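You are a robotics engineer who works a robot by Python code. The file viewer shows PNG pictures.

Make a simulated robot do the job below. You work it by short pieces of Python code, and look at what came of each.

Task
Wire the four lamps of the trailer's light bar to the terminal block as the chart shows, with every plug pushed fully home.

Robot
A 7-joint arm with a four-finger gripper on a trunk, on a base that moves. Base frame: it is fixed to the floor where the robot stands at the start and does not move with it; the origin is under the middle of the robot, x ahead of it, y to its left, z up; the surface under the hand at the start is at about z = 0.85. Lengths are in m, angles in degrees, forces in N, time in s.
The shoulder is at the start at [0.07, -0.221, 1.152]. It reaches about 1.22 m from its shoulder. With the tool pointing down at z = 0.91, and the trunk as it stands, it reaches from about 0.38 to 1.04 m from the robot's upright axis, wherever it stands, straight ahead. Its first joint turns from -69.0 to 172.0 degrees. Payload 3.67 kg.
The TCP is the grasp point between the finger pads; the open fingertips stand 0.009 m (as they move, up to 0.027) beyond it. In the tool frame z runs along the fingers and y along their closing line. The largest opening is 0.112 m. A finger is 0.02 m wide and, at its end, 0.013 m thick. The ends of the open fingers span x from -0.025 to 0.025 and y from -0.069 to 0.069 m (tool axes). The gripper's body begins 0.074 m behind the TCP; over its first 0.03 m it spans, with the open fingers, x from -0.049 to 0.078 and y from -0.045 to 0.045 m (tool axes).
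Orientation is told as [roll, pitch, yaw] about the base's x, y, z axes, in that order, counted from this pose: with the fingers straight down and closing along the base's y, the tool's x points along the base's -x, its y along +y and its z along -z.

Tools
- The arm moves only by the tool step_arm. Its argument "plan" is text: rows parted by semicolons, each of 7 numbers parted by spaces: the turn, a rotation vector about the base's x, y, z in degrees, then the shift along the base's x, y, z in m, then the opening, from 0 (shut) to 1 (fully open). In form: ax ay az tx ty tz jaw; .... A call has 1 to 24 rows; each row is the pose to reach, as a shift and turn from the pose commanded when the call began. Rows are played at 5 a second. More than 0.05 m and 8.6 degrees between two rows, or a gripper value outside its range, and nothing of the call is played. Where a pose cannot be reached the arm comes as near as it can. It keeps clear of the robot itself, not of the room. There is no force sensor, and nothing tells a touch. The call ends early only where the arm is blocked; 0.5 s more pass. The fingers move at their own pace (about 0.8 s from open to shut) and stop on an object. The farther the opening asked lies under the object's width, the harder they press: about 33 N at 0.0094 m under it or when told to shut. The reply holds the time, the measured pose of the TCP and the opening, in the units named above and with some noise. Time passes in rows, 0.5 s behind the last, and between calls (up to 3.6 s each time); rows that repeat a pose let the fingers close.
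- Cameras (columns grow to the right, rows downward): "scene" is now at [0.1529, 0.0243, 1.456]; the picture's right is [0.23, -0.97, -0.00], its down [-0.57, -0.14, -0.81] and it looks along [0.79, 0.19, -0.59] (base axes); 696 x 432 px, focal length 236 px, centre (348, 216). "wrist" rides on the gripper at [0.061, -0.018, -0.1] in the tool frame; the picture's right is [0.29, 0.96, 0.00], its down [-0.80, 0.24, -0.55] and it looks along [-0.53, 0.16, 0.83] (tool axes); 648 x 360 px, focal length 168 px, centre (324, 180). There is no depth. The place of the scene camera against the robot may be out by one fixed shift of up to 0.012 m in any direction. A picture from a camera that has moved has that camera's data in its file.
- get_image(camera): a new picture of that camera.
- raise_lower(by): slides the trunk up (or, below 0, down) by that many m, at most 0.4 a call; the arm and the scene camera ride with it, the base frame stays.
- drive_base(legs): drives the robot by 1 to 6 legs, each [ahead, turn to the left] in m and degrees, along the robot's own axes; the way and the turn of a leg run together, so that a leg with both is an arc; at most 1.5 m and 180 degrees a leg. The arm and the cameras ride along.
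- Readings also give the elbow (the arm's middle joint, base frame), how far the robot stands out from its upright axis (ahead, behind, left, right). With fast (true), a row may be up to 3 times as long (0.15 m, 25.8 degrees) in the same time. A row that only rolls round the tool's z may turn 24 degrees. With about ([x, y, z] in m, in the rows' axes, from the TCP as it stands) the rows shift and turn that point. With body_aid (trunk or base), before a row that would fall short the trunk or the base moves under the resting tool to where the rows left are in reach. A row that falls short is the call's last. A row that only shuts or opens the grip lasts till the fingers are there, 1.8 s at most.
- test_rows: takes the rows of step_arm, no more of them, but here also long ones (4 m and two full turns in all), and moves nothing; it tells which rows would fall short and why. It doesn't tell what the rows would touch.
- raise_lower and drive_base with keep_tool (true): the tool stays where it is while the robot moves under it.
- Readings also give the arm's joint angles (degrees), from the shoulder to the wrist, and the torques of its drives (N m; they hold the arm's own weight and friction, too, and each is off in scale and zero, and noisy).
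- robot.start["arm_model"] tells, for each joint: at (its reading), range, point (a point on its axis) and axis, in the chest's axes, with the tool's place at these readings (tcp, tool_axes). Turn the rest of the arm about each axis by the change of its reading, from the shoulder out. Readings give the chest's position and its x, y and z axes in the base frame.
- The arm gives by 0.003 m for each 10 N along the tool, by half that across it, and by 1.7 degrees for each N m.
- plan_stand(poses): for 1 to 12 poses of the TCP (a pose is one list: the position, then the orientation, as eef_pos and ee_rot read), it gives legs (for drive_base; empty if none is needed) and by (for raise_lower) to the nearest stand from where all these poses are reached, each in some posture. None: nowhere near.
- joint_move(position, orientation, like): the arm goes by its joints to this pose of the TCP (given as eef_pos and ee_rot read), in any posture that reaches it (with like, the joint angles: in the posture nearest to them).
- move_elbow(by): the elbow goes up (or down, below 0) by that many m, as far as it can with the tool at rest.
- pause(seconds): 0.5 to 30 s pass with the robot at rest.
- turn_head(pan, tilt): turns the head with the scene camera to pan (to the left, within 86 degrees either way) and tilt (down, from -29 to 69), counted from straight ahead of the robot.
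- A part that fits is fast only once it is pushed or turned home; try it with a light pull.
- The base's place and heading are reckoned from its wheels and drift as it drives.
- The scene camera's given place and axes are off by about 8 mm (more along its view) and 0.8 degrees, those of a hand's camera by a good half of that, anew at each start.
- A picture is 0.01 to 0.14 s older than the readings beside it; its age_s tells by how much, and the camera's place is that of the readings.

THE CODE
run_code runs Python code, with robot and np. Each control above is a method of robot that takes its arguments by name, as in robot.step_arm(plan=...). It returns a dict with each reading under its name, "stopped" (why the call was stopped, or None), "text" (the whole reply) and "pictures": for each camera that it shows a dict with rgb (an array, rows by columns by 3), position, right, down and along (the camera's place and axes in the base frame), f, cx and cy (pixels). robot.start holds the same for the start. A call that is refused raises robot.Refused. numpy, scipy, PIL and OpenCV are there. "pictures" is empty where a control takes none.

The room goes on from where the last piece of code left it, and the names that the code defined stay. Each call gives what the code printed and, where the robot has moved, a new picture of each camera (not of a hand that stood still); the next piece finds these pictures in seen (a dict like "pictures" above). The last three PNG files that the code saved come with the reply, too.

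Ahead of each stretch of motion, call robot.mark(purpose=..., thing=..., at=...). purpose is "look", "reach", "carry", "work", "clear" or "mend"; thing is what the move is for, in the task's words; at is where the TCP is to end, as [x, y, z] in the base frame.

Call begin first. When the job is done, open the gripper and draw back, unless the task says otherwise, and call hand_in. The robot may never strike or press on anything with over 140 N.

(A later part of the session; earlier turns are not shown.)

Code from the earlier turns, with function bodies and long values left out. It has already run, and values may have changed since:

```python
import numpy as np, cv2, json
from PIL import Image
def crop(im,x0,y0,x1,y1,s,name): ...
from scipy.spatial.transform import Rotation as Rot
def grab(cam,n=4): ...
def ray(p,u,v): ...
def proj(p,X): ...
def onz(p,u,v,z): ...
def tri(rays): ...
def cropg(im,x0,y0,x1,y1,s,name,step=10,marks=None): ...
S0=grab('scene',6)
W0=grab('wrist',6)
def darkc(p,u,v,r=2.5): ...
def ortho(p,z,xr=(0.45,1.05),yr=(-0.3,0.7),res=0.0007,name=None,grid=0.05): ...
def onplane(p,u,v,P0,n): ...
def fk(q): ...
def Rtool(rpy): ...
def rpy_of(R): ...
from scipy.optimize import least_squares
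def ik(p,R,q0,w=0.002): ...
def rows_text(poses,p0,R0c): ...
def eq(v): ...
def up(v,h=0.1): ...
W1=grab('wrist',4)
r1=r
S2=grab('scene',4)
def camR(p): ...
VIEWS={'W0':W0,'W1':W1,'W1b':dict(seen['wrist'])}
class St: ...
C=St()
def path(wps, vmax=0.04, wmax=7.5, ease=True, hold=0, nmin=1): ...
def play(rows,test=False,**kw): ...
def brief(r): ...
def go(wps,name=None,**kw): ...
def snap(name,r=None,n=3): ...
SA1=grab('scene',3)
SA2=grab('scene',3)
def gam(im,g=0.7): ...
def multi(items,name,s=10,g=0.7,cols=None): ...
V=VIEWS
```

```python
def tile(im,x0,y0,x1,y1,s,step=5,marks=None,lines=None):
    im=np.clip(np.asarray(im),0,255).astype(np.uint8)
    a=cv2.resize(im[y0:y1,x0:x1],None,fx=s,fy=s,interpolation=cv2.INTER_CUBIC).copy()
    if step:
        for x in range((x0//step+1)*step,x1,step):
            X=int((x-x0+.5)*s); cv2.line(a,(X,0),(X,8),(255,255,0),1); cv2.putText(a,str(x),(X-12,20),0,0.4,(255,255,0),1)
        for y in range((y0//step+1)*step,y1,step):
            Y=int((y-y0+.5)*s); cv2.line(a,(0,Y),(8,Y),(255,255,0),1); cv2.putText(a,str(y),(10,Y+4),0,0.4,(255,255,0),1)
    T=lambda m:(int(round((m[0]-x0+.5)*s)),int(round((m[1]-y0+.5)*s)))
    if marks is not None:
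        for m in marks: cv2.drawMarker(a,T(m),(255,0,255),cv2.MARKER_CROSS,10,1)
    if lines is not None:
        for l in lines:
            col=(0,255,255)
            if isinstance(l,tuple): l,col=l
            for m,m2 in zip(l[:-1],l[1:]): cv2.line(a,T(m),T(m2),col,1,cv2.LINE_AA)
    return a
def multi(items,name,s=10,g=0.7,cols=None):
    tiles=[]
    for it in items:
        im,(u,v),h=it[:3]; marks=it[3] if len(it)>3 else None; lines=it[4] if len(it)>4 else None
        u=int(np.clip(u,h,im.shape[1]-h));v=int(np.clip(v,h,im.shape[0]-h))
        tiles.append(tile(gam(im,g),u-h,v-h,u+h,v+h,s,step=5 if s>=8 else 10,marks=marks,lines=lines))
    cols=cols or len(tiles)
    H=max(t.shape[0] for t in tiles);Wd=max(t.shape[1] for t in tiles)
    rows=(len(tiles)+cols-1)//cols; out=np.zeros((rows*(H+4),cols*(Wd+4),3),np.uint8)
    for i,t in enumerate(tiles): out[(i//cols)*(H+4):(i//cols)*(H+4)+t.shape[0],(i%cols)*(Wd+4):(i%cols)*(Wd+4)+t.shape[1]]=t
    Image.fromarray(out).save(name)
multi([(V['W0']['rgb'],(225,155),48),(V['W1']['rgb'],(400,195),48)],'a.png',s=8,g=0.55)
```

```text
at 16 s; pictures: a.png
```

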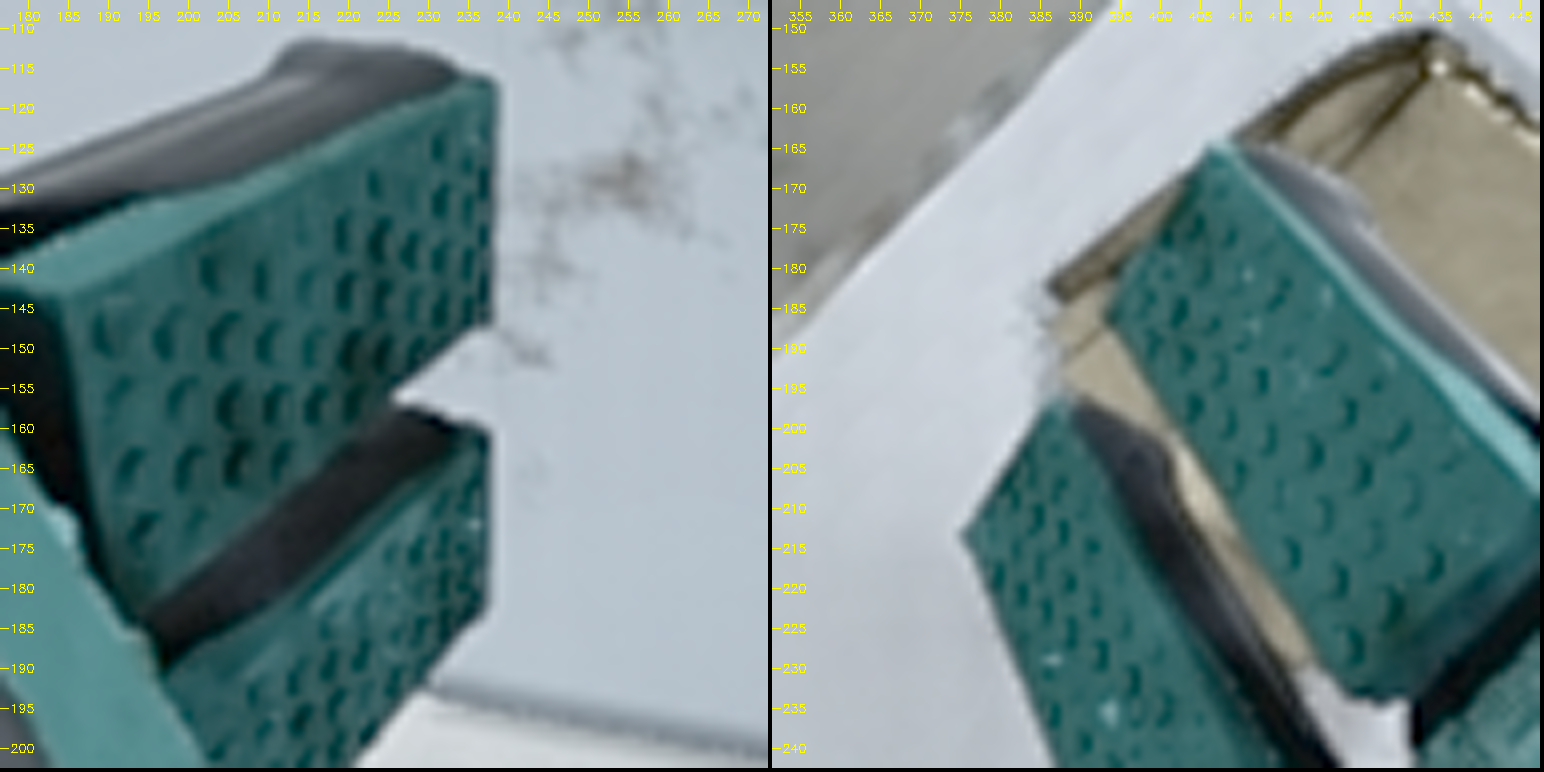

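```python
from scipy.ndimage import map_coordinates, gaussian_filter
# nominal mount
ms=[(W0,robot.start),(W1,r1),(V['A1'],V['A1']['read']),(V['A2'],V['A2']['read'])]
ts=[];Rs=[]
for W,rr in ms:
    Rt=Rtool(rr['ee_rot']); ts.append(Rt.T@(W['position']-rr['eef_pos'])); Rs.append(Rt.T@camR(W))
print(np.array(ts).round(4)); MT=np.mean(ts,0); MR=Rot.from_matrix(Rs).mean().as_matrix()
print([(Rot.from_matrix(R@MR.T).as_rotvec(degrees=True)).round(2) for R in Rs])
CAL=np.zeros(7)
def cam(v,cal=None):
    cal=CAL if cal is None else cal
    R=camR(v); p=v['position']+R@cal[:3]; R=R@Rot.from_rotvec(cal[3:6]).as_matrix()
    return dict(rgb=v.get('rgb'),position=p,right=R[:,0],down=R[:,1],along=R[:,2],f=167.8*(1+cal[6]),cx=323.5,cy=179.5)
TOOLV=dict(position=MT,right=MR[:,0],down=MR[:,1],along=MR[:,2])
def edge_pts(v,a,b,n=12,w=3.0,sign=0,ch=None):
    g=v['rgb'].astype(float); g=g.mean(2) if ch is None else g@np.array(ch,float)
    g=gaussian_filter(g,0.6); a=np.array(a,float);b=np.array(b,float); t=(b-a)/np.linalg.norm(b-a); nn=np.array([-t[1],t[0]]); out=[]
    ds=np.arange(-w,w+.01,0.1)
    for s in np.linspace(0,1,n):
        c=a+(b-a)*s; prof=0
        for k in (-2,-1,0,1,2):
            q=c+t*k+ds[:,None]*nn; prof=prof+map_coordinates(g,[q[:,1],q[:,0]],order=3,mode='nearest')
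        d=np.gradient(prof); d=np.abs(d) if sign==0 else d*sign
        out.append(c+ds[np.argmax(d)]*nn)
    return np.array(out)
def o2img(name,px,py,z=0.85):
    return proj(V[name],[1.02-py*0.0005,0.78-px*0.0005,z])
FING=[(0.1121,0,[(238.6,116.5),(238.1,146.8),(237.8,160.2),(237.5,182.8)],[(406.7,163.8),(393,186.3),(386.2,196),(375,213.3)]),
      (0.0778,1,[(272.7,119.7),(269.3,146.3),(267.8,158.3),None],[(379.3,150.6),(368.9,172.2),(363.5,182.8),(354.3,199.9)]),
      (0.040,2,[(301.5,125.5),None,None,None],[(354.5,141.7),(345.7,163.3),(341.3,174.2),(333.8,191.5)])]
PTS={'sa':{'W1':o2img('W1',331,371),'A1':o2img('A1',320,368)},'sb':{'W1':o2img('W1',334,562),'A1':o2img('A1',322,560)},'sc':{'W1':o2img('W1',241,396),'A1':o2img('A1',227,391)},'sd':{'W1':o2img('W1',412,587),'A1':o2img('A1',403,583)},
 't2a':{'W1':(440.3,98.6),'A1':(356.3,212.2),'A2':(206.5,199.7)},'t2b':{'W1':(290.8,254),'A1':(70.5,194.7)},'barb':{'W1':(264,184.6),'A1':(108.5,107.8)},
 'b2top':{'W1':(326.7,32.8),'A1':(359.9,101.3),'A2':(319.1,141.2)},'b1top':{'W1':(335.7,64.3),'A1':(335.7,127.9)}}
ONT={'sa','sb','sc','sd'}
LINES={'left':{},'front':{}}
bl=[-1,0,1]
def lp(nm,P,Q,n=8,w=3.5): return edge_pts(V[nm],o2img(nm,*P),o2img(nm,*Q),n=n,w=w,ch=bl)
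LINES['left']={'W1':lp('W1',(47,150),(90,1050)),'A1':lp('A1',(58,660),(77,1040)),'A2':lp('A2',(49,620),(66,960))}
LINES['front']={'W1':lp('W1',(120,1107),(320,1097)),'A1':lp('A1',(215,1105),(370,1097)),'A2':lp('A2',(200,1112),(345,1104)),'A2 ':lp('A2',(720,1081),(990,1067))}
def BA(verbose=True):
    names=list(PTS); X0=[tri([ray(cam(V[k]),*uv) for k,uv in PTS[n].items()])[0] for n in names]
    x0=np.r_[CAL,0.85,0.009,0.02,0.026,0.0,0.75,0.0,0.47,0.0,np.ravel(X0)]
    def f(x,rep=False):
        cal=x[:7];zt=x[7];zs=x[8:11];dg=x[11];res=[];cs={k:cam(V[k],cal) for k in V}
        res+=list(cal[:3]/0.004)+list(cal[3:6]/np.radians(0.45))+[cal[6]/0.002,(zs[0]-0.009)/0.0005,dg/0.0007]
        ct=cam(TOOLV,cal)
        for gap,i,L,Rr in FING:
            for sg,lst in((-1,L),(1,Rr)):
                for xx,uv in zip((0.025,0.005,-0.005,-0.025),lst):
                    if uv is not None:
                        e=proj(ct,[xx,sg*(gap+dg)/2,zs[i]])-uv; res+=list(e/0.7)
                        if rep: print('F',gap,sg,xx,e.round(2))
        for j,n in enumerate(names):
            X=x[16+3*j:19+3*j]
            if n in ONT: res.append((X[2]-zt)/0.0001)
            for k,uv in PTS[n].items():
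                e=proj(cs[k],X)-np.array(uv); res+=list(e/0.4)
                if rep: print(n,k,e.round(2),X.round(4))
        for n,(P,d) in (('left',(np.array([0.7,x[12],zt]),np.array([1,x[13],0]))),('front',(np.array([x[14],0.6,zt]),np.array([x[15],1,0])))):
            for k,pts in LINES[n].items():
                c=cs[k.strip()]; N=np.cross(P-c['position'],d); a,b,cc=N@c['right'],N@c['down'],N@c['along']
                e=(a*(pts[:,0]-c['cx'])+b*(pts[:,1]-c['cy'])+cc*c['f'])/np.hypot(a,b); res+=list(e/0.9)
                if rep: print(n,k,e.round(1))
        return np.array(res)
    s=least_squares(f,x0,loss='soft_l1',x_scale=0.001)
    if verbose: f(s.x,True)
    sd=np.sqrt(np.diag(np.linalg.inv(s.jac.T@s.jac)))
    print('t mm',(s.x[:3]*1000).round(2),'w deg',np.degrees(s.x[3:6]).round(2),'f',s.x[6].round(4),'zt',s.x[7].round(4),'tips',s.x[8:12].round(4),'lines',s.x[12:16].round(4)); print('sd',(sd[:3]*1000).round(2),np.degrees(sd[3:6]).round(2),sd[7:12].round(4))
    return s.x
x=BA()
```

```text
[[ 0.0614 -0.018  -0.0992]
 [ 0.0613 -0.018  -0.0989]
 [ 0.0606 -0.0178 -0.0992]
 [ 0.061  -0.0199 -0.0995]]
[array([ 0.09, -0.02, -0.05]), array([0.04, 0.14, 0.01]), array([-0.06, -0.12,  0.01]), array([-0.08, -0.  ,  0.04])]
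F 0.1121 -1 0.025 [ 0.01 -0.33]
F 0.1121 -1 0.005 [ 0.01 -0.06]
F 0.1121 -1 -0.005 [ 0.1  -0.28]
F 0.1121 -1 -0.025 [0.02 0.18]
F 0.1121 1 0.025 [0.17 0.05]
F 0.1121 1 0.005 [-0.45 -0.06]
F 0.1121 1 -0.005 [0.04 0.1 ]
F 0.1121 1 -0.025 [0.01 0.35]
F 0.0778 -1 0.025 [ 0.17 -0.2 ]
F 0.0778 -1 0.005 [0.18 0.3 ]
F 0.0778 -1 -0.005 [0.19 0.18]
F 0.0778 1 0.025 [ 0.41 -0.19]
F 0.0778 1 0.005 [-0.61  0.42]
F 0.0778 1 -0.005 [-0.28 -0.32]
F 0.0778 1 -0.025 [-0.15  0.23]
F 0.04 -1 0.025 [-0.06 -0.1 ]
F 0.04 1 0.025 [ 0.38 -0.72]
F 0.04 1 0.005 [-0.2   0.41]
F 0.04 1 -0.005 [ 0.03 -0.4 ]
F 0.04 1 -0.025 [0.06 0.39]
sa W1 [-0.04  0.12] [0.8298 0.6174 0.8475]
sa A1 [ 0.07 -0.04] [0.8298 0.6174 0.8475]
sb W1 [0.19 0.16] [0.7346 0.6168 0.8475]
sb A1 [ 0.05 -0.16] [0.7346 0.6168 0.8475]
sc W1 [0.13 0.43] [0.8181 0.6631 0.8475]
sc A1 [ 0.12 -0.24] [0.8181 0.6631 0.8475]
sd W1 [-0.36  0.25] [0.7229 0.5769 0.8475]
sd A1 [0.2  0.03] [0.7229 0.5769 0.8475]
t2a W1 [0.04 0.41] [0.4551 0.9376 0.7794]
t2a A1 [-0.06 -0.86] [0.4551 0.9376 0.7794]
t2a A2 [0.1  0.39] [0.4551 0.9376 0.7794]
t2b W1 [ 1.48 -0.13] [1.3388 0.9766 0.7836]
t2b A1 [-0.14 -0.09] [1.3388 0.9766 0.7836]
barb W1 [-0.15  0.04] [0.9649 0.6596 0.8528]
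barb A1 [0.04 0.03] [0.9649 0.6596 0.8528]
b2top W1 [ 0.34 -0.27] [0.5416 0.5975 0.8552]
b2top A1 [-0.93 -0.34] [0.5416 0.5975 0.8552]
b2top A2 [-0.1   0.12] [0.5416 0.5975 0.8552]
b1top W1 [ 0.05 -0.07] [0.5726 0.6447 0.8595]
b1top A1 [-0.08 -0.  ] [0.5726 0.6447 0.8595]
left W1 [-0.1  0.  -0.  -0.1  0.2  0.1  0.2  0.5]
left A1 [-0.2 -0.4 -0.1 -0.4 -0.4 -0.6  0.1 -0. ]
left A2 [ 0.1  0.2  0.   0.2  0.1  0.3 -0.3 -0.2]
front W1 [ 0.4  0.3  0.3  0.1  0.1 -0.2 -0.1 -0.4]
front A1 [-0.2 -0.5 -0.4 -0.4 -0.4 -0.5 -0.5 -0.4]
front A2 [0.4 0.4 0.2 0.4 0.1 0.4 0.2 0.2]
front A2  [ 0.  -0.1  0.1  0.1  0.1  0.1  0.1 -0. ]
t mm [ 3.33 -2.03  4.03] w deg [ 0.3  -0.11  0.35] f 0.001 zt 0.8475 tips [0.009  0.021  0.0262 0.0009] lines [ 0.749   0.0413  0.4683 -0.0452]
sd [0.54 0.39 0.81] [0.09 0.21 0.13] [0.0022 0.0005 0.0007 0.0009 0.0005]
at 16 s; pictures: none, as the robot has not moved
```

```python
CAL=x[:7].copy(); ZT=x[7]
MT=np.array([0.0611,-0.0180,-0.0991])
def tcp_of(v):
    Rt=camR(v)@MR.T; return v['position']-Rt@MT,Rt
for i in range(4):
    p=robot.get_image(camera='wrist')['pictures']['wrist']; a,b=tcp_of(p); print(a.round(4),rpy_of(b).round(2),p['age_s'])
print(tcp_of(V['A2'])[0],tcp_of(V['A1'])[0])
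def Rz(a): return Rot.from_euler('z',a,degrees=True).as_matrix()
obs=[((-1,1,1),(615.5,33.3)),((-1,-1,1),(637.8,16.3)),((-1,1,0),(595.8,34.6)),((1,1,0),(608.5,54.2)),((1,1,1),(627.5,54.5))]
cA2=cam(V['A2'])
for sg in (1,-1):
    def f(q):
        return np.concatenate([proj(cA2,np.array([q[0],q[1],ZT])+Rz(q[2])@np.array([a*q[3]/2,sg*b*q[4]/2,c*q[5]]))-np.array(uv) for (a,b,c),uv in obs])
    s=least_squares(f,[0.545,0.33,-135,0.03,0.018,0.016],x_scale=[.001,.001,1,.001,.001,.001]); print(sg,s.x.round(4),s.fun.round(2))
```

```text
[0.5643 0.5817 0.9603] [-1.1000e-01 -8.0000e+00  1.4206e+02] 0.03
[0.5643 0.5817 0.9603] [-1.1000e-01 -8.0000e+00  1.4206e+02] 0.03
[0.5643 0.5817 0.9603] [-1.1000e-01 -8.0000e+00  1.4206e+02] 0.03
[0.5643 0.5817 0.9603] [-1.1000e-01 -8.0000e+00  1.4206e+02] 0.03
[0.56434791 0.58174325 0.96033824] [0.59808774 0.60940904 1.06068103]
1 [ 5.417000e-01  3.264000e-01 -1.405013e+02  2.780000e-02 -1.130000e-02
  1.300000e-02] [-0.23  0.57  0.1   0.14  0.1  -0.75 -0.06 -0.57  0.08  0.52]
-1 [ 5.417000e-01  3.264000e-01 -1.405013e+02  2.780000e-02  1.130000e-02
  1.300000e-02] [-0.23  0.57  0.1   0.14  0.1  -0.75 -0.06 -0.57  0.08  0.52]
at 16 s; pictures: none, as the robot has not moved
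```

```python
pA,RA=tcp_of(V['A1'])
def T2W(p,R,q): return p+np.array(q)@R.T
ls=[]
for y in (-0.045,0.045):
    ls.append(proj(SA1,T2W(pA,RA,[[-0.049,y,-0.074],[0.049,y,-0.074],[0.049,y,-0.104],[-0.049,y,-0.104],[-0.049,y,-0.074]])))
for y in (-0.0389-0.013,0.0389):
    for xa,xb in ((-0.025,-0.005),(0.005,0.025)):
        ls.append(proj(SA1,T2W(pA,RA,[[xa,y,-0.01],[xa,y,0.021],[xb,y,0.021],[xb,y,-0.01]])))
Image.fromarray(tile(gam(SA1['rgb'],0.6),170,160,290,275,9,step=10,lines=ls)).save('a.png')
PL=dict(L=0.028,W=0.012,H=0.012,pin=0.012,pr=0.0025)
def plug_lines(c,P,R):
    # P: centre of the body, R: columns = axis (to the pin), left, up
    L,W,H=PL['L']/2,PL['W']/2,PL['H']/2
    f=lambda q:proj(c,P+np.array(q)@R.T)
    top=f([[-L,-W,H],[L,-W,H],[L,W,H],[-L,W,H],[-L,-W,H]]); bot=f([[-L,-W,-H],[L,-W,-H],[L,W,-H],[-L,W,-H],[-L,-W,-H]])
    pin=f([[L,-PL['pr'],0],[L+PL['pin'],-PL['pr'],0],[L+PL['pin'],PL['pr'],0],[L,PL['pr'],0]])
    return [(top,(0,255,255)),(bot,(0,120,255)),(pin,(255,0,255))]
def toptop(v,uv): return onz(cam(v),*uv,ZT+PL['H'])
for k,pts in (('A2',[(316.3,130.2),(326.2,132.2),(322.3,151.8),(312.2,149.8)]),('A1',[(351.3,98.6),(357.6,92.2),(368.2,104),(361.8,110.5)])):
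    Q=np.array([toptop(V[k],uv) for uv in pts]); print(k,Q.round(4),Q.mean(0).round(4),np.linalg.norm(np.roll(Q,-1,0)-Q,axis=1).round(4)); d=Q[2]+Q[3]-Q[0]-Q[1]; print(np.degrees(np.arctan2(d[1],d[0])))
    if k=='A2': P=Q.mean(0)-[0,0,PL['H']/2]; yaw=np.degrees(np.arctan2(d[1],d[0]))
multi([(V[k]['rgb'],proj(cam(V[k]),P),22,None,plug_lines(cam(V[k]),P,Rz(yaw))) for k in('W1','A1','A2')],'b.png',s=11)
```

```text
A2 [[0.5581 0.5938 0.8595]
 [0.5517 0.5839 0.8595]
 [0.5284 0.5982 0.8595]
 [0.5356 0.6092 0.8595]] [0.5435 0.5963 0.8595] [0.0118 0.0273 0.0132 0.0272]
146.9783392812427
A1 [[0.5554 0.5947 0.8595]
 [0.5477 0.5846 0.8595]
 [0.5266 0.5994 0.8595]
 [0.5343 0.6105 0.8595]] [0.541  0.5973 0.8595] [0.0128 0.0257 0.0135 0.0263]
144.04835878521976
at 16 s; pictures: a.png, b.png
```

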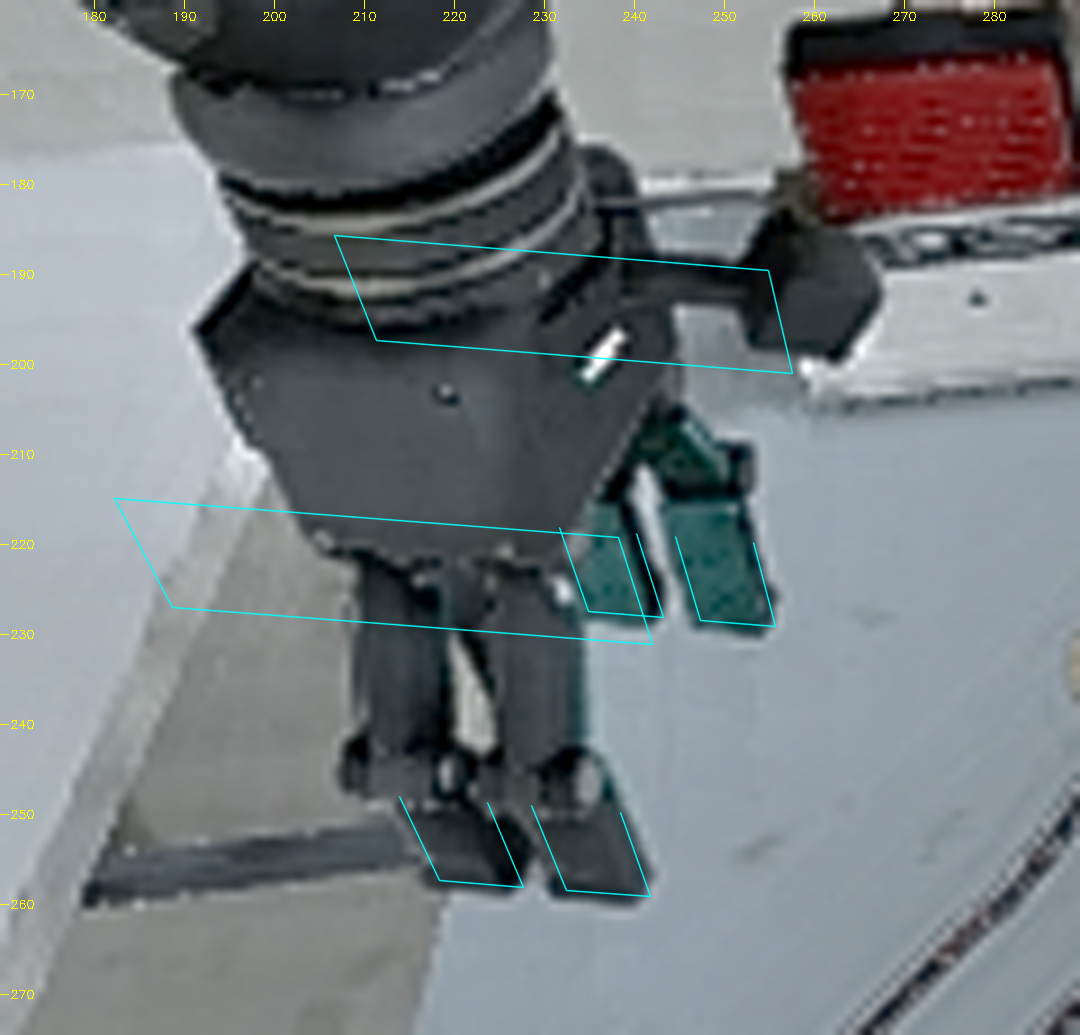

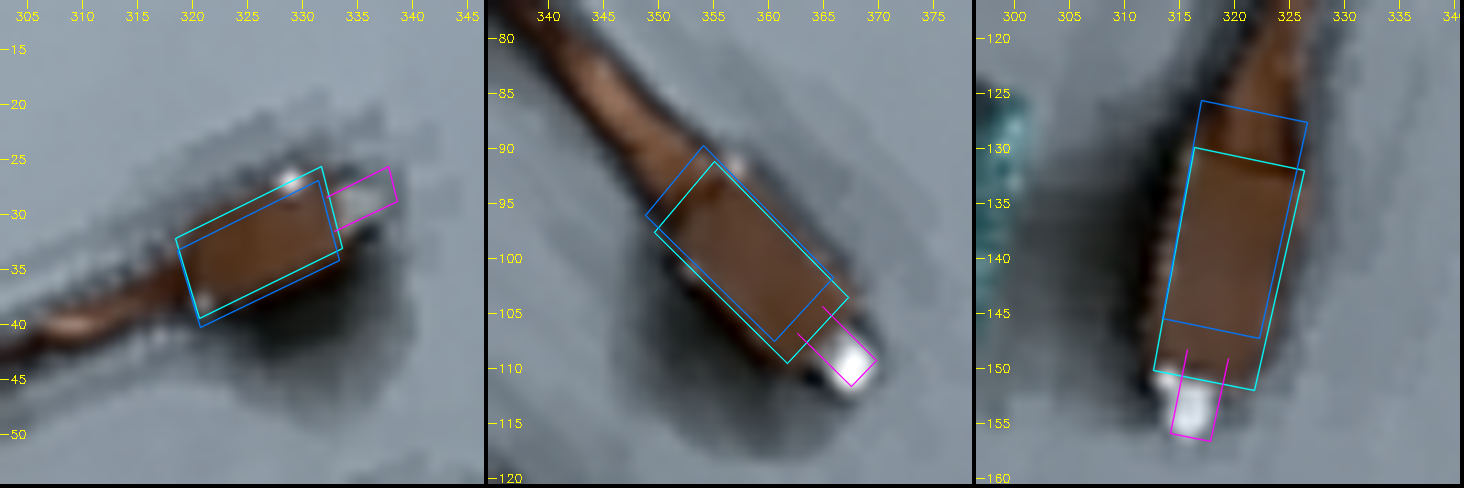

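```python
PL.update(L=0.027,W=0.0128,H=0.0128,pin=0.012)
def grasp_pose(P,yaw,th,e,clr=0.0015,jaw=0.27):
    a=Rz(yaw)[:,0]; F=np.array(P)+a*PL['L']/2; t=np.radians(th)
    z=ZT+clr+0.025*np.sin(t)+0.0267*np.cos(t); zF=ZT+PL['H']/2
    d=(0.025+e+(z-zF)*np.sin(t))/np.cos(t)
    q=F-d*a
    return [q[0],q[1],z,0,-th,yaw,jaw]
def snap(name,r=None,n=3):
    robot.get_image(camera='wrist'); robot.get_image(camera='wrist')
    v=grab('wrist',n); v['read']=r and {k:x for k,x in r.items() if k!='pictures'}; v['cmd']=np.r_[C.p,C.rpy,C.j]; VIEWS[name]=v
    a,b=tcp_of(v); print(name,'settled',a.round(4),rpy_of(b).round(2),'err mm',((a-C.p)*1000).round(1),'deg',(Rot.from_matrix(b@Rtool(C.rpy).T).as_rotvec(degrees=True)).round(2))
    return v
Pb2=np.array([0.5428,0.5966,ZT+0.0064])
g=grasp_pose(Pb2,145.5,4,0.010); print(np.round(g,4))
robot.mark(purpose='reach',thing='brown lead, first plug',at=g[:3])
r=go([g],'A3',vmax=0.025)
v=V['A3']; multi([(v['rgb'],(318,175),70,None,plug_lines(cam(v),Pb2,Rz(145.5)))],'a.png',s=8,g=0.6)
```

```text
[  0.5619   0.5834   0.8774   0.      -4.     145.5      0.27  ]
5 rows
t 17.1 pos [0.5616, 0.5811, 0.8804] rot [0.1, -3.6, 145.6] gap 0.0275 err mm [-0.3 -2.3  3. ] q [136.1, 6.8, 32.5, 127.5, -56.0, -28.0, -51.7] tau [30.17, 5.0, 10.25, -6.55, -0.03, 0.42, -0.32] stop None
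A3 settled [0.5618 0.5831 0.8792] [ 1.0000e-02 -3.6700e+00  1.4572e+02] err mm [-0.1 -0.3  1.8] deg [-0.19 -0.26  0.22]
at 17 s; pictures: scene, wrist, a.png
```

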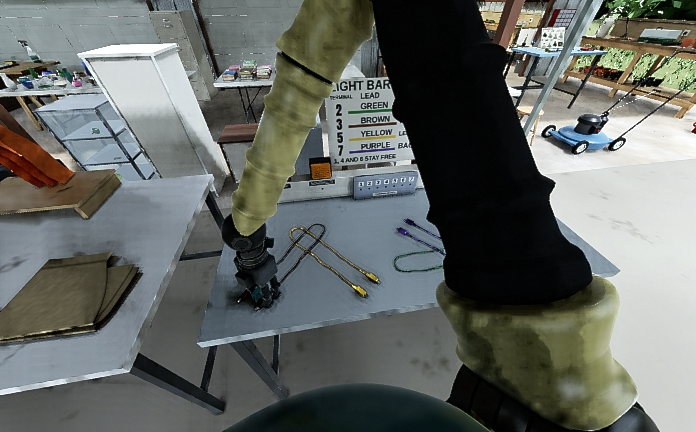

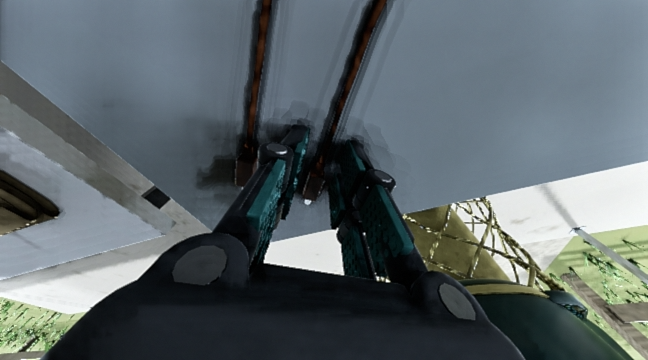

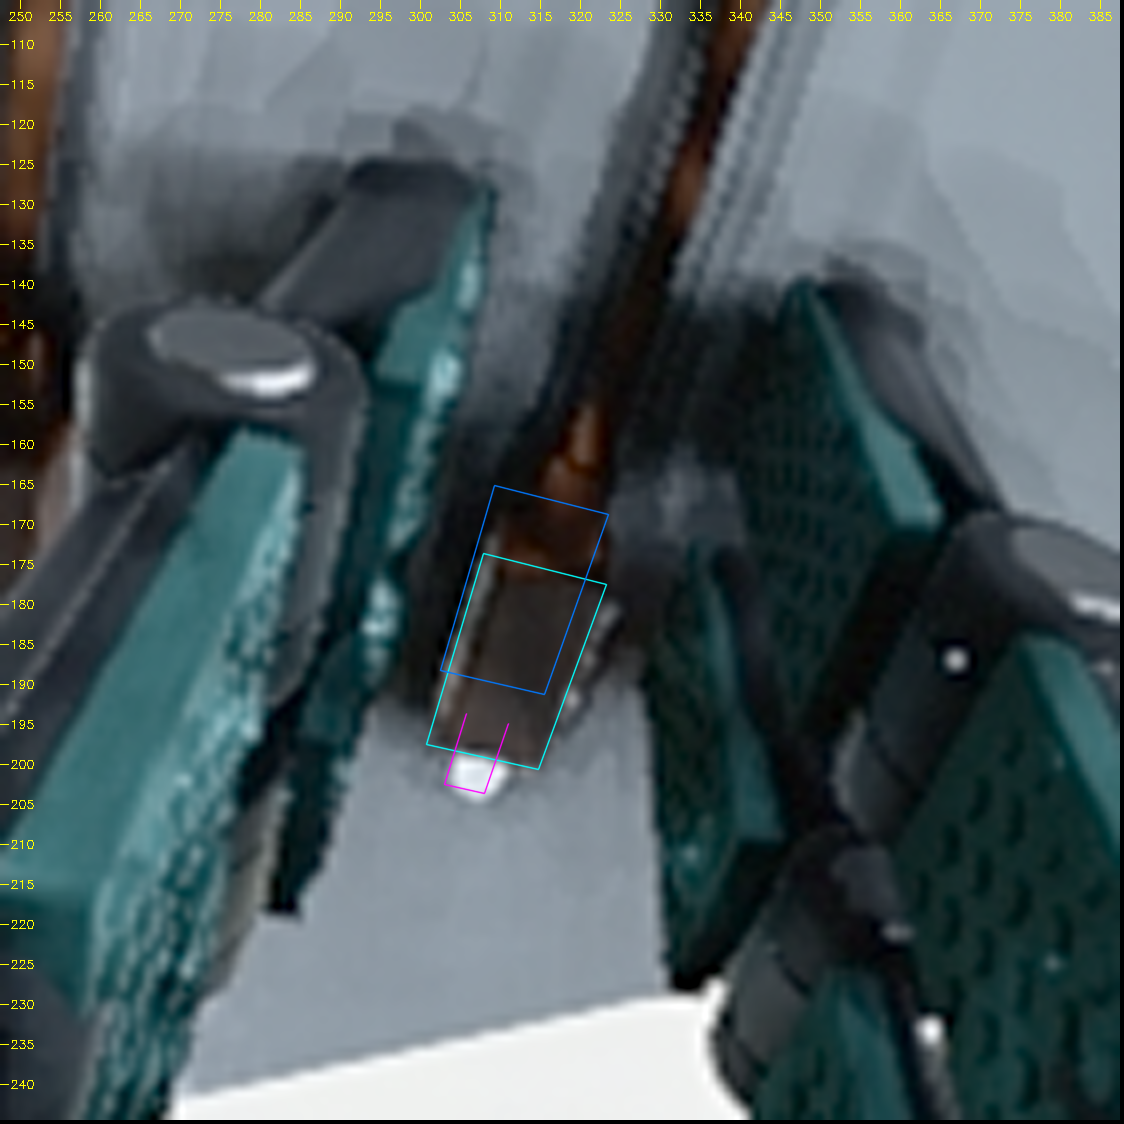

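```python
ZT=0.8505
robot.mark(purpose='reach',thing='brown lead, first plug',at=[g[0],g[1],0.8802])
g1=list(g); g1[2]=0.8802; g1[6]=0.22; g2=list(g1); g2[6]=0
r=play([np.array(g1),np.array(g2)]); brief(r); v=snap('A4',r)
Pb2[2]=ZT+0.0064
multi([(v['rgb'],(318,175),70,None,plug_lines(cam(v),Pb2,Rz(145.5))),(v['rgb'],(318,175),70)],'a.png',s=6,g=0.55)
```

```text
t 18.0 pos [0.5612, 0.5816, 0.8788] rot [0.2, -4.0, 145.7] gap 0.013 err mm [-0.7 -1.8 -1.4] q [136.0, 7.2, 32.7, 127.4, -55.6, -28.5, -52.1] tau [33.66, 6.81, 13.01, -6.82, -0.02, 0.1, -0.29] stop None
A4 settled [0.5629 0.5826 0.8802] [  0.25  -3.88 145.54] err mm [ 0.9 -0.9  0. ] deg [-0.28  0.04  0.06]
at 18 s; pictures: scene, wrist, a.png
```

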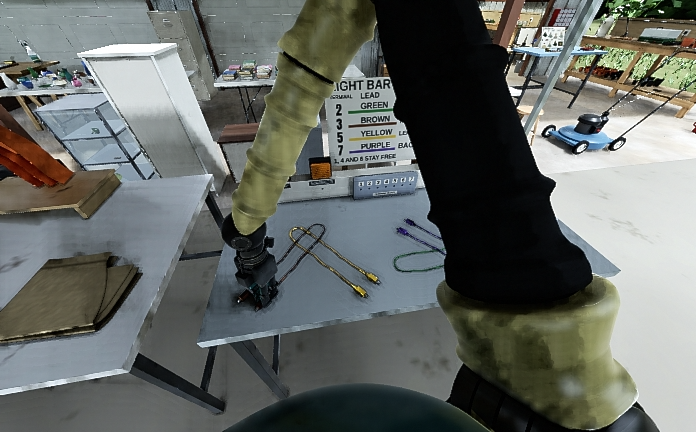

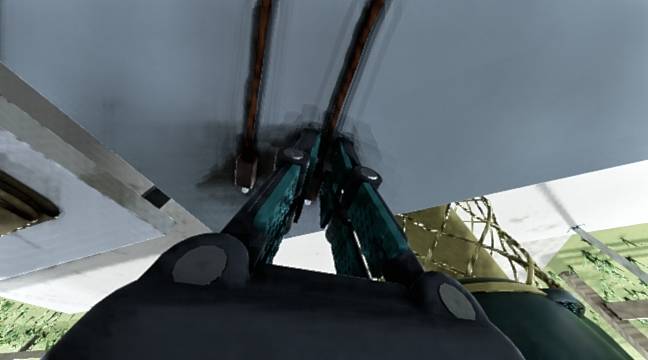

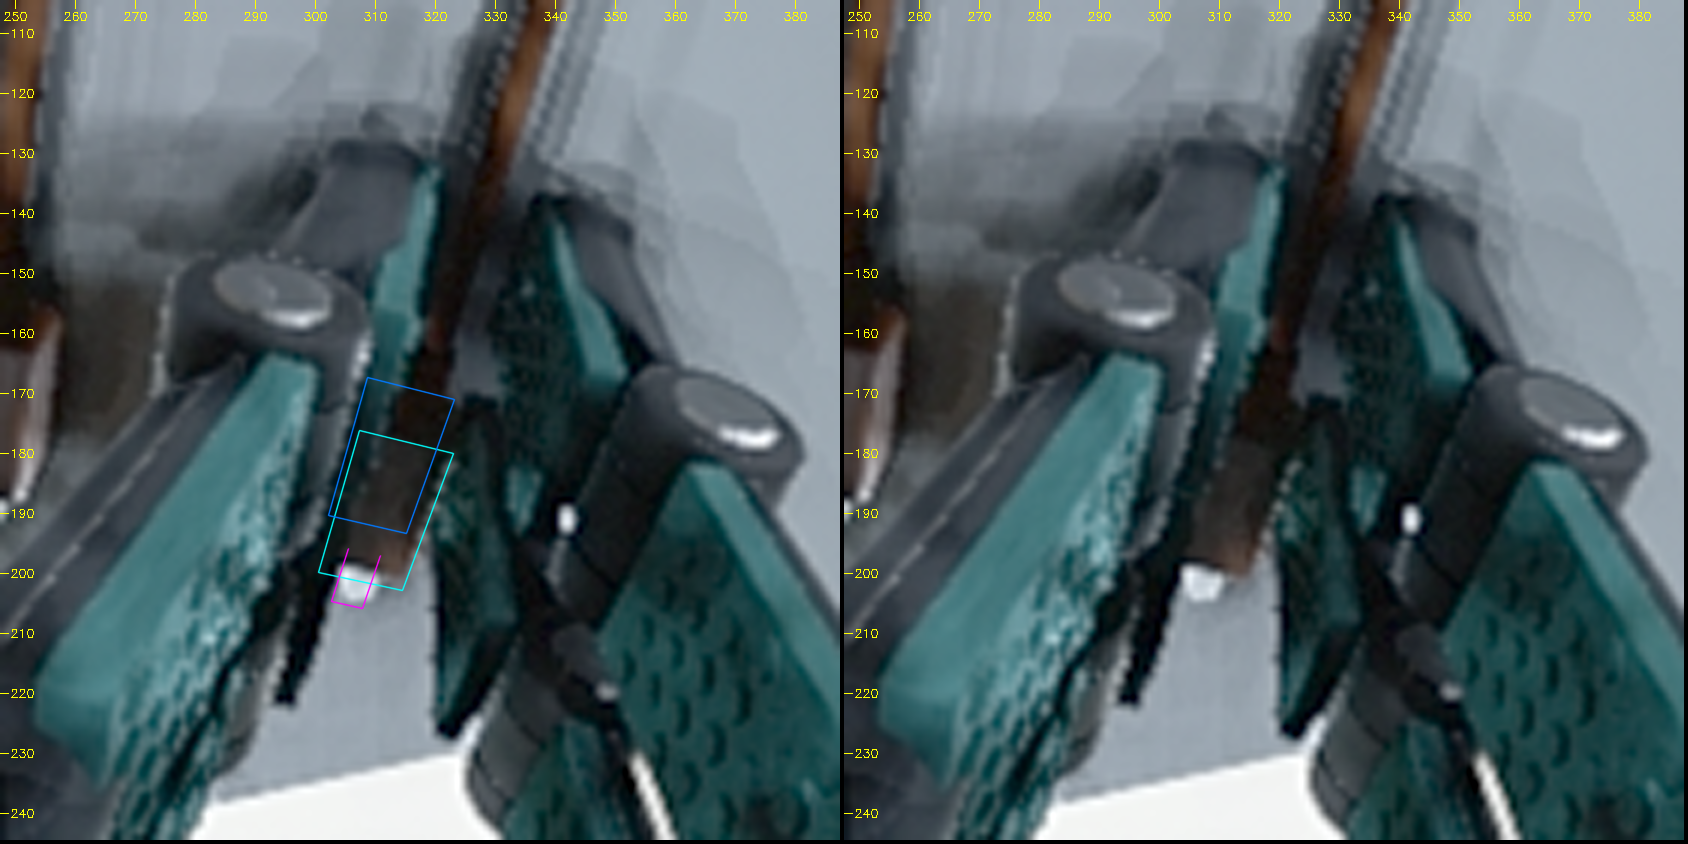

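```python
SA4=grab('scene',3)
def intool(S,p,R):
    return dict(rgb=S['rgb'],position=R.T@(S['position']-p),right=R.T@S['right'],down=R.T@S['down'],along=R.T@S['along'],f=S['f'],cx=S['cx']-0.5,cy=S['cy']-0.5)
TS={'S0':intool(S0,*tcp_of(W0)),'S2':intool(S2,*tcp_of(V['W1b'])),'SA1':intool(SA1,*tcp_of(V['A1'])),'SA2':intool(SA2,*tcp_of(V['A2'])),'SA4':intool(SA4,*tcp_of(V['A4']))}
for k,s in TS.items(): print(k,s['position'].round(3))
def bodyl(s,xb=0.03,xt=0.049,zb=-0.078,zt=-0.125,y=0.035):
    return [proj(s,[[-xb,-y,zb],[-xt,-y,zt],[-xt,y,zt],[-xb,y,zb],[-xb,-y,zb],[xb,-y,zb],[xt,-y,zt],[-xt,-y,zt]])]
multi([(s['rgb'],proj(s,[0,0,-0.07]),42,None,bodyl(s)) for k,s in TS.items() if k!='S0']+[(s['rgb'],proj(s,[0,0,-0.07]),42) for k,s in TS.items() if k!='S0'],'a.png',s=5,g=0.45,cols=4)
```

```text
S0 [ 0.481 -0.015 -0.248]
S2 [ 0.496 -0.087 -0.237]
SA1 [ 0.233  0.346 -0.403]
SA2 [-0.237  0.35  -0.457]
SA4 [-0.228  0.343 -0.549]
at 18 s; pictures: a.png
```

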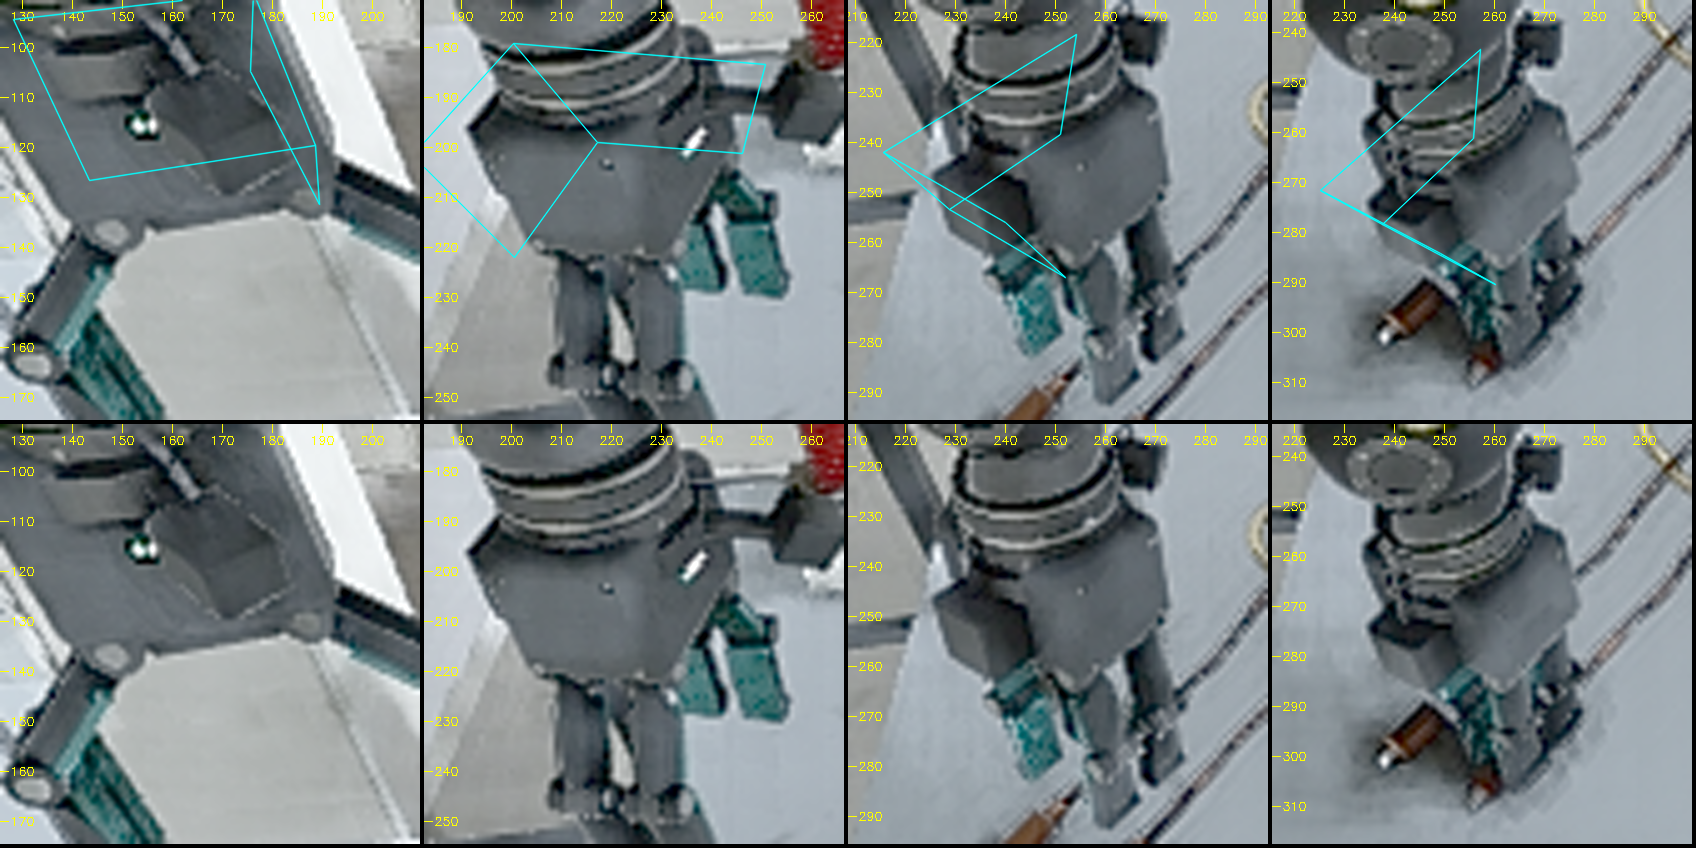

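```python
multi([(TS['SA2']['rgb'],(243,255),24),(TS['SA4']['rgb'],(250,280),24),(TS['SA1']['rgb'],(205,205),24)],'a.png',s=11,g=0.45)
for k,pts in (('SA2',[(225.8,247),(236.3,254.7),(228.5,259),(239,266.3)]),('SA4',[(235,274),(243,280),(238.5,284.5),(246,289.5)])):
    print(k,[onplane(TS[k],*uv,np.array([-0.049,0,0]),np.array([1.,0,0])).round(3) for uv in pts])
print(tri([ray(TS['SA2'],236.3,254.7),ray(TS['SA1'],191,196.5)]),tri([ray(TS['SA2'],239,266.3),ray(TS['SA1'],197,208.5)]))
```

```text
SA2 [array([-0.049, -0.003, -0.128]), array([-0.049,  0.025, -0.122]), array([-0.049, -0.007, -0.093]), array([-0.049,  0.023, -0.09 ])]
SA4 [array([-0.049, -0.001, -0.137]), array([-0.049,  0.019, -0.129]), array([-0.049, -0.005, -0.097]), array([-0.049,  0.016, -0.093])]
(array([-0.04430357,  0.01477787, -0.11695965]), [np.float64(0.0031908556516674377), np.float64(0.003190855651667494)]) (array([-0.04515502,  0.01380121, -0.08581893]), [np.float64(0.004334909550395686), np.float64(0.004334909550395654)])
at 18 s; pictures: a.png
```

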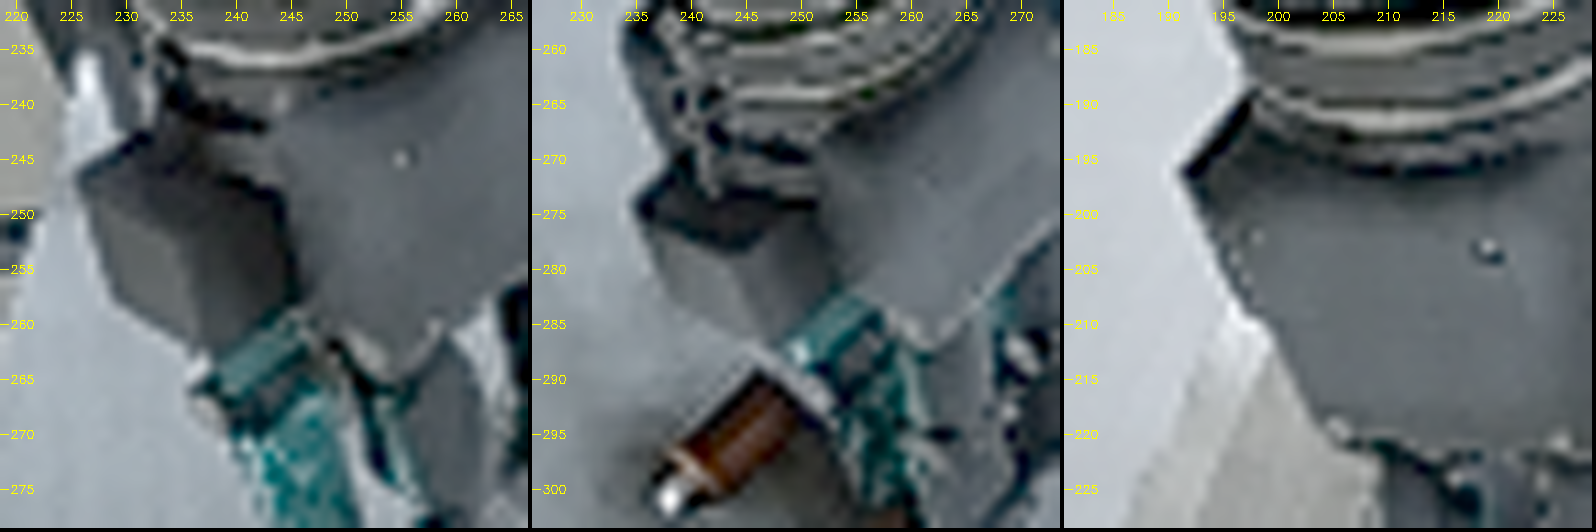

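```python
robot.mark(purpose='carry',thing='brown plug to terminal 3',at=[0.925,0.195,0.924])
wps=[[0.572,0.574,0.95,0,-4,140,0],[0.66,0.46,1.03,0,-4,90,0],[0.79,0.29,1.00,0,-4,25,0]]
print(play(path(wps+[[0.85,0.195,0.93,0,-4,2.7,0]]),test=True))
r=go(wps,'B1')
Image.fromarray(V['B1']['rgb'].astype(np.uint8)).resize((1620,900),Image.LANCZOS).save('a.png')
```

```text
every row is in reach
19 rows
t 22.4 pos [0.7915, 0.289, 0.9991] rot [-0.2, -3.7, 25.1] gap 0.013 err mm [ 1.5 -1.  -0.9] q [155.1, 17.0, -5.7, 118.6, -22.5, -32.6, 1.0] tau [30.24, -11.5, 7.88, -15.26, -0.12, -0.06, -0.35] stop None
B1 settled [0.7893 0.2886 0.9987] [-0.12 -3.82 25.11] err mm [-0.7 -1.4 -1.3] deg [-0.18  0.11  0.1 ]
at 22 s; pictures: scene, wrist, a.png
```

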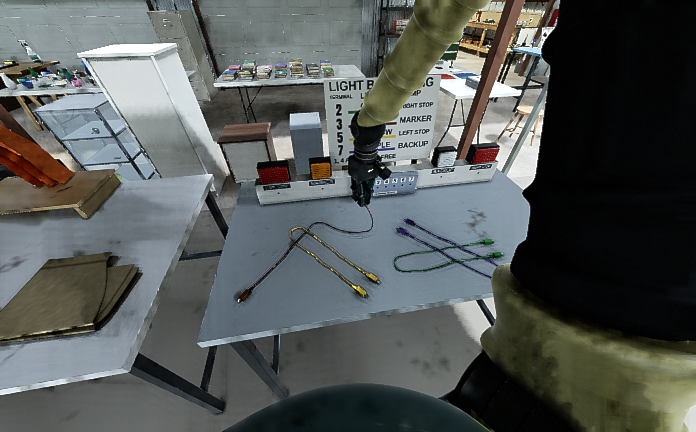

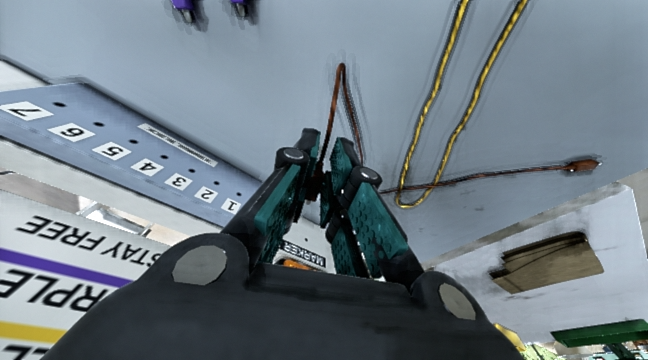

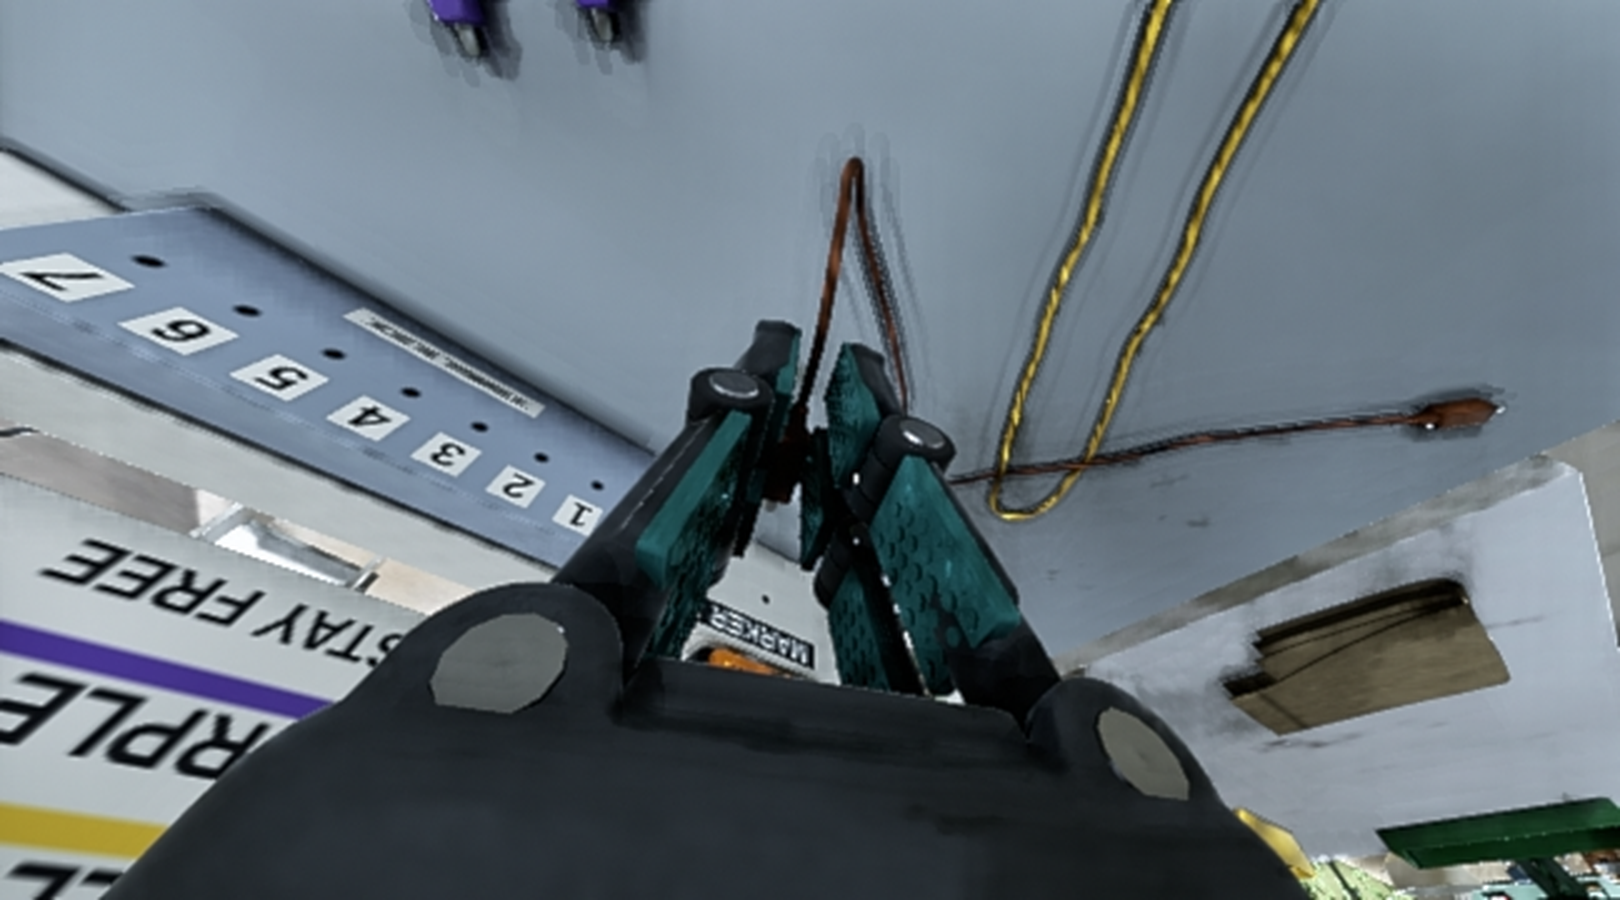

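```python
def hole(v,u,vv,rx=6,ry=4):
    g=np.asarray(v['rgb']).astype(float).mean(2)
    for it in range(4):
        R=int(max(rx,ry)+3); ui,vi=int(round(u)),int(round(vv))
        x0,x1,y0,y1=max(ui-R,0),min(ui+R+1,g.shape[1]),max(vi-R,0),min(vi+R+1,g.shape[0])
        ys,xs=np.mgrid[y0:y1,x0:x1]; w=g[y0:y1,x0:x1]
        dd=np.hypot((xs-u)/rx,(ys-vv)/ry); bg=np.median(w[(dd>1)&(dd<1.4)])
        ww=np.clip(bg*0.85-w,0,None)*(dd<=1)
        u=(ww*xs).sum()/ww.sum(); vv=(ww*ys).sum()/ww.sum()
    return np.array([u,vv])
HO={}
def addh(name,view,u,v,rx,ry): HO.setdefault(name,{})[view]=hole(V[view],u,v,rx,ry)
for k,(u,v,rx,ry) in {'7':(59,104,9,4.5),'6':(98,124,7,4.5),'5':(133,141,6.5,4),'4':(164,157,6,4),'3':(191.5,170.5,5,3.5),'2':(216.5,182.5,4.5,3.5),'1':(239,194,4,3.5),'MK':(306,239.5,3,3)}.items(): addh(k,'B1',u,v,rx,ry)
addh('LS','A1',22,49.7,8,6)
Image.fromarray(tile(V['W1']['rgb'],0,40,140,135,10,step=10)).save('a.png')
Image.fromarray(tile(V['B1']['rgb'],40,80,330,260,5,step=10,marks=[h['B1'] for h in HO.values() if 'B1' in h])).save('b.png')
multi([(V['B1']['rgb'],(312,188),25),(V['A4']['rgb'],(312,188),25)],'c.png',s=14,g=0.5)
for k in HO: print(k,HO[k],[onz(cam(V[n]),*uv,ZT+0.05).round(4) for n,uv in HO[k].items()])
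```

```text
7 {'B1': array([ 59.02445198, 104.15873052])} [array([0.959 , 0.0592, 0.9005])]
6 {'B1': array([ 98.35233696, 123.90251291])} [array([0.9577, 0.0927, 0.9005])]
5 {'B1': array([133.11211134, 141.22949363])} [array([0.9562, 0.1263, 0.9005])]
4 {'B1': array([163.84076147, 156.57708735])} [array([0.9548, 0.1598, 0.9005])]
3 {'B1': array([191.38678159, 170.34735946])} [array([0.9534, 0.1934, 0.9005])]
2 {'B1': array([216.07224502, 182.64293974])} [array([0.9519, 0.2269, 0.9005])]
1 {'B1': array([238.43775641, 193.80866517])} [array([0.9504, 0.2605, 0.9005])]
MK {'B1': array([305.82666273, 239.29787595])} [array([0.9738, 0.4085, 0.9005])]
LS {'A1': array([22.01251221, 49.5046649 ])} [array([0.9676, 0.5803, 0.9005])]
at 22 s; pictures: a.png, b.png, c.png
```

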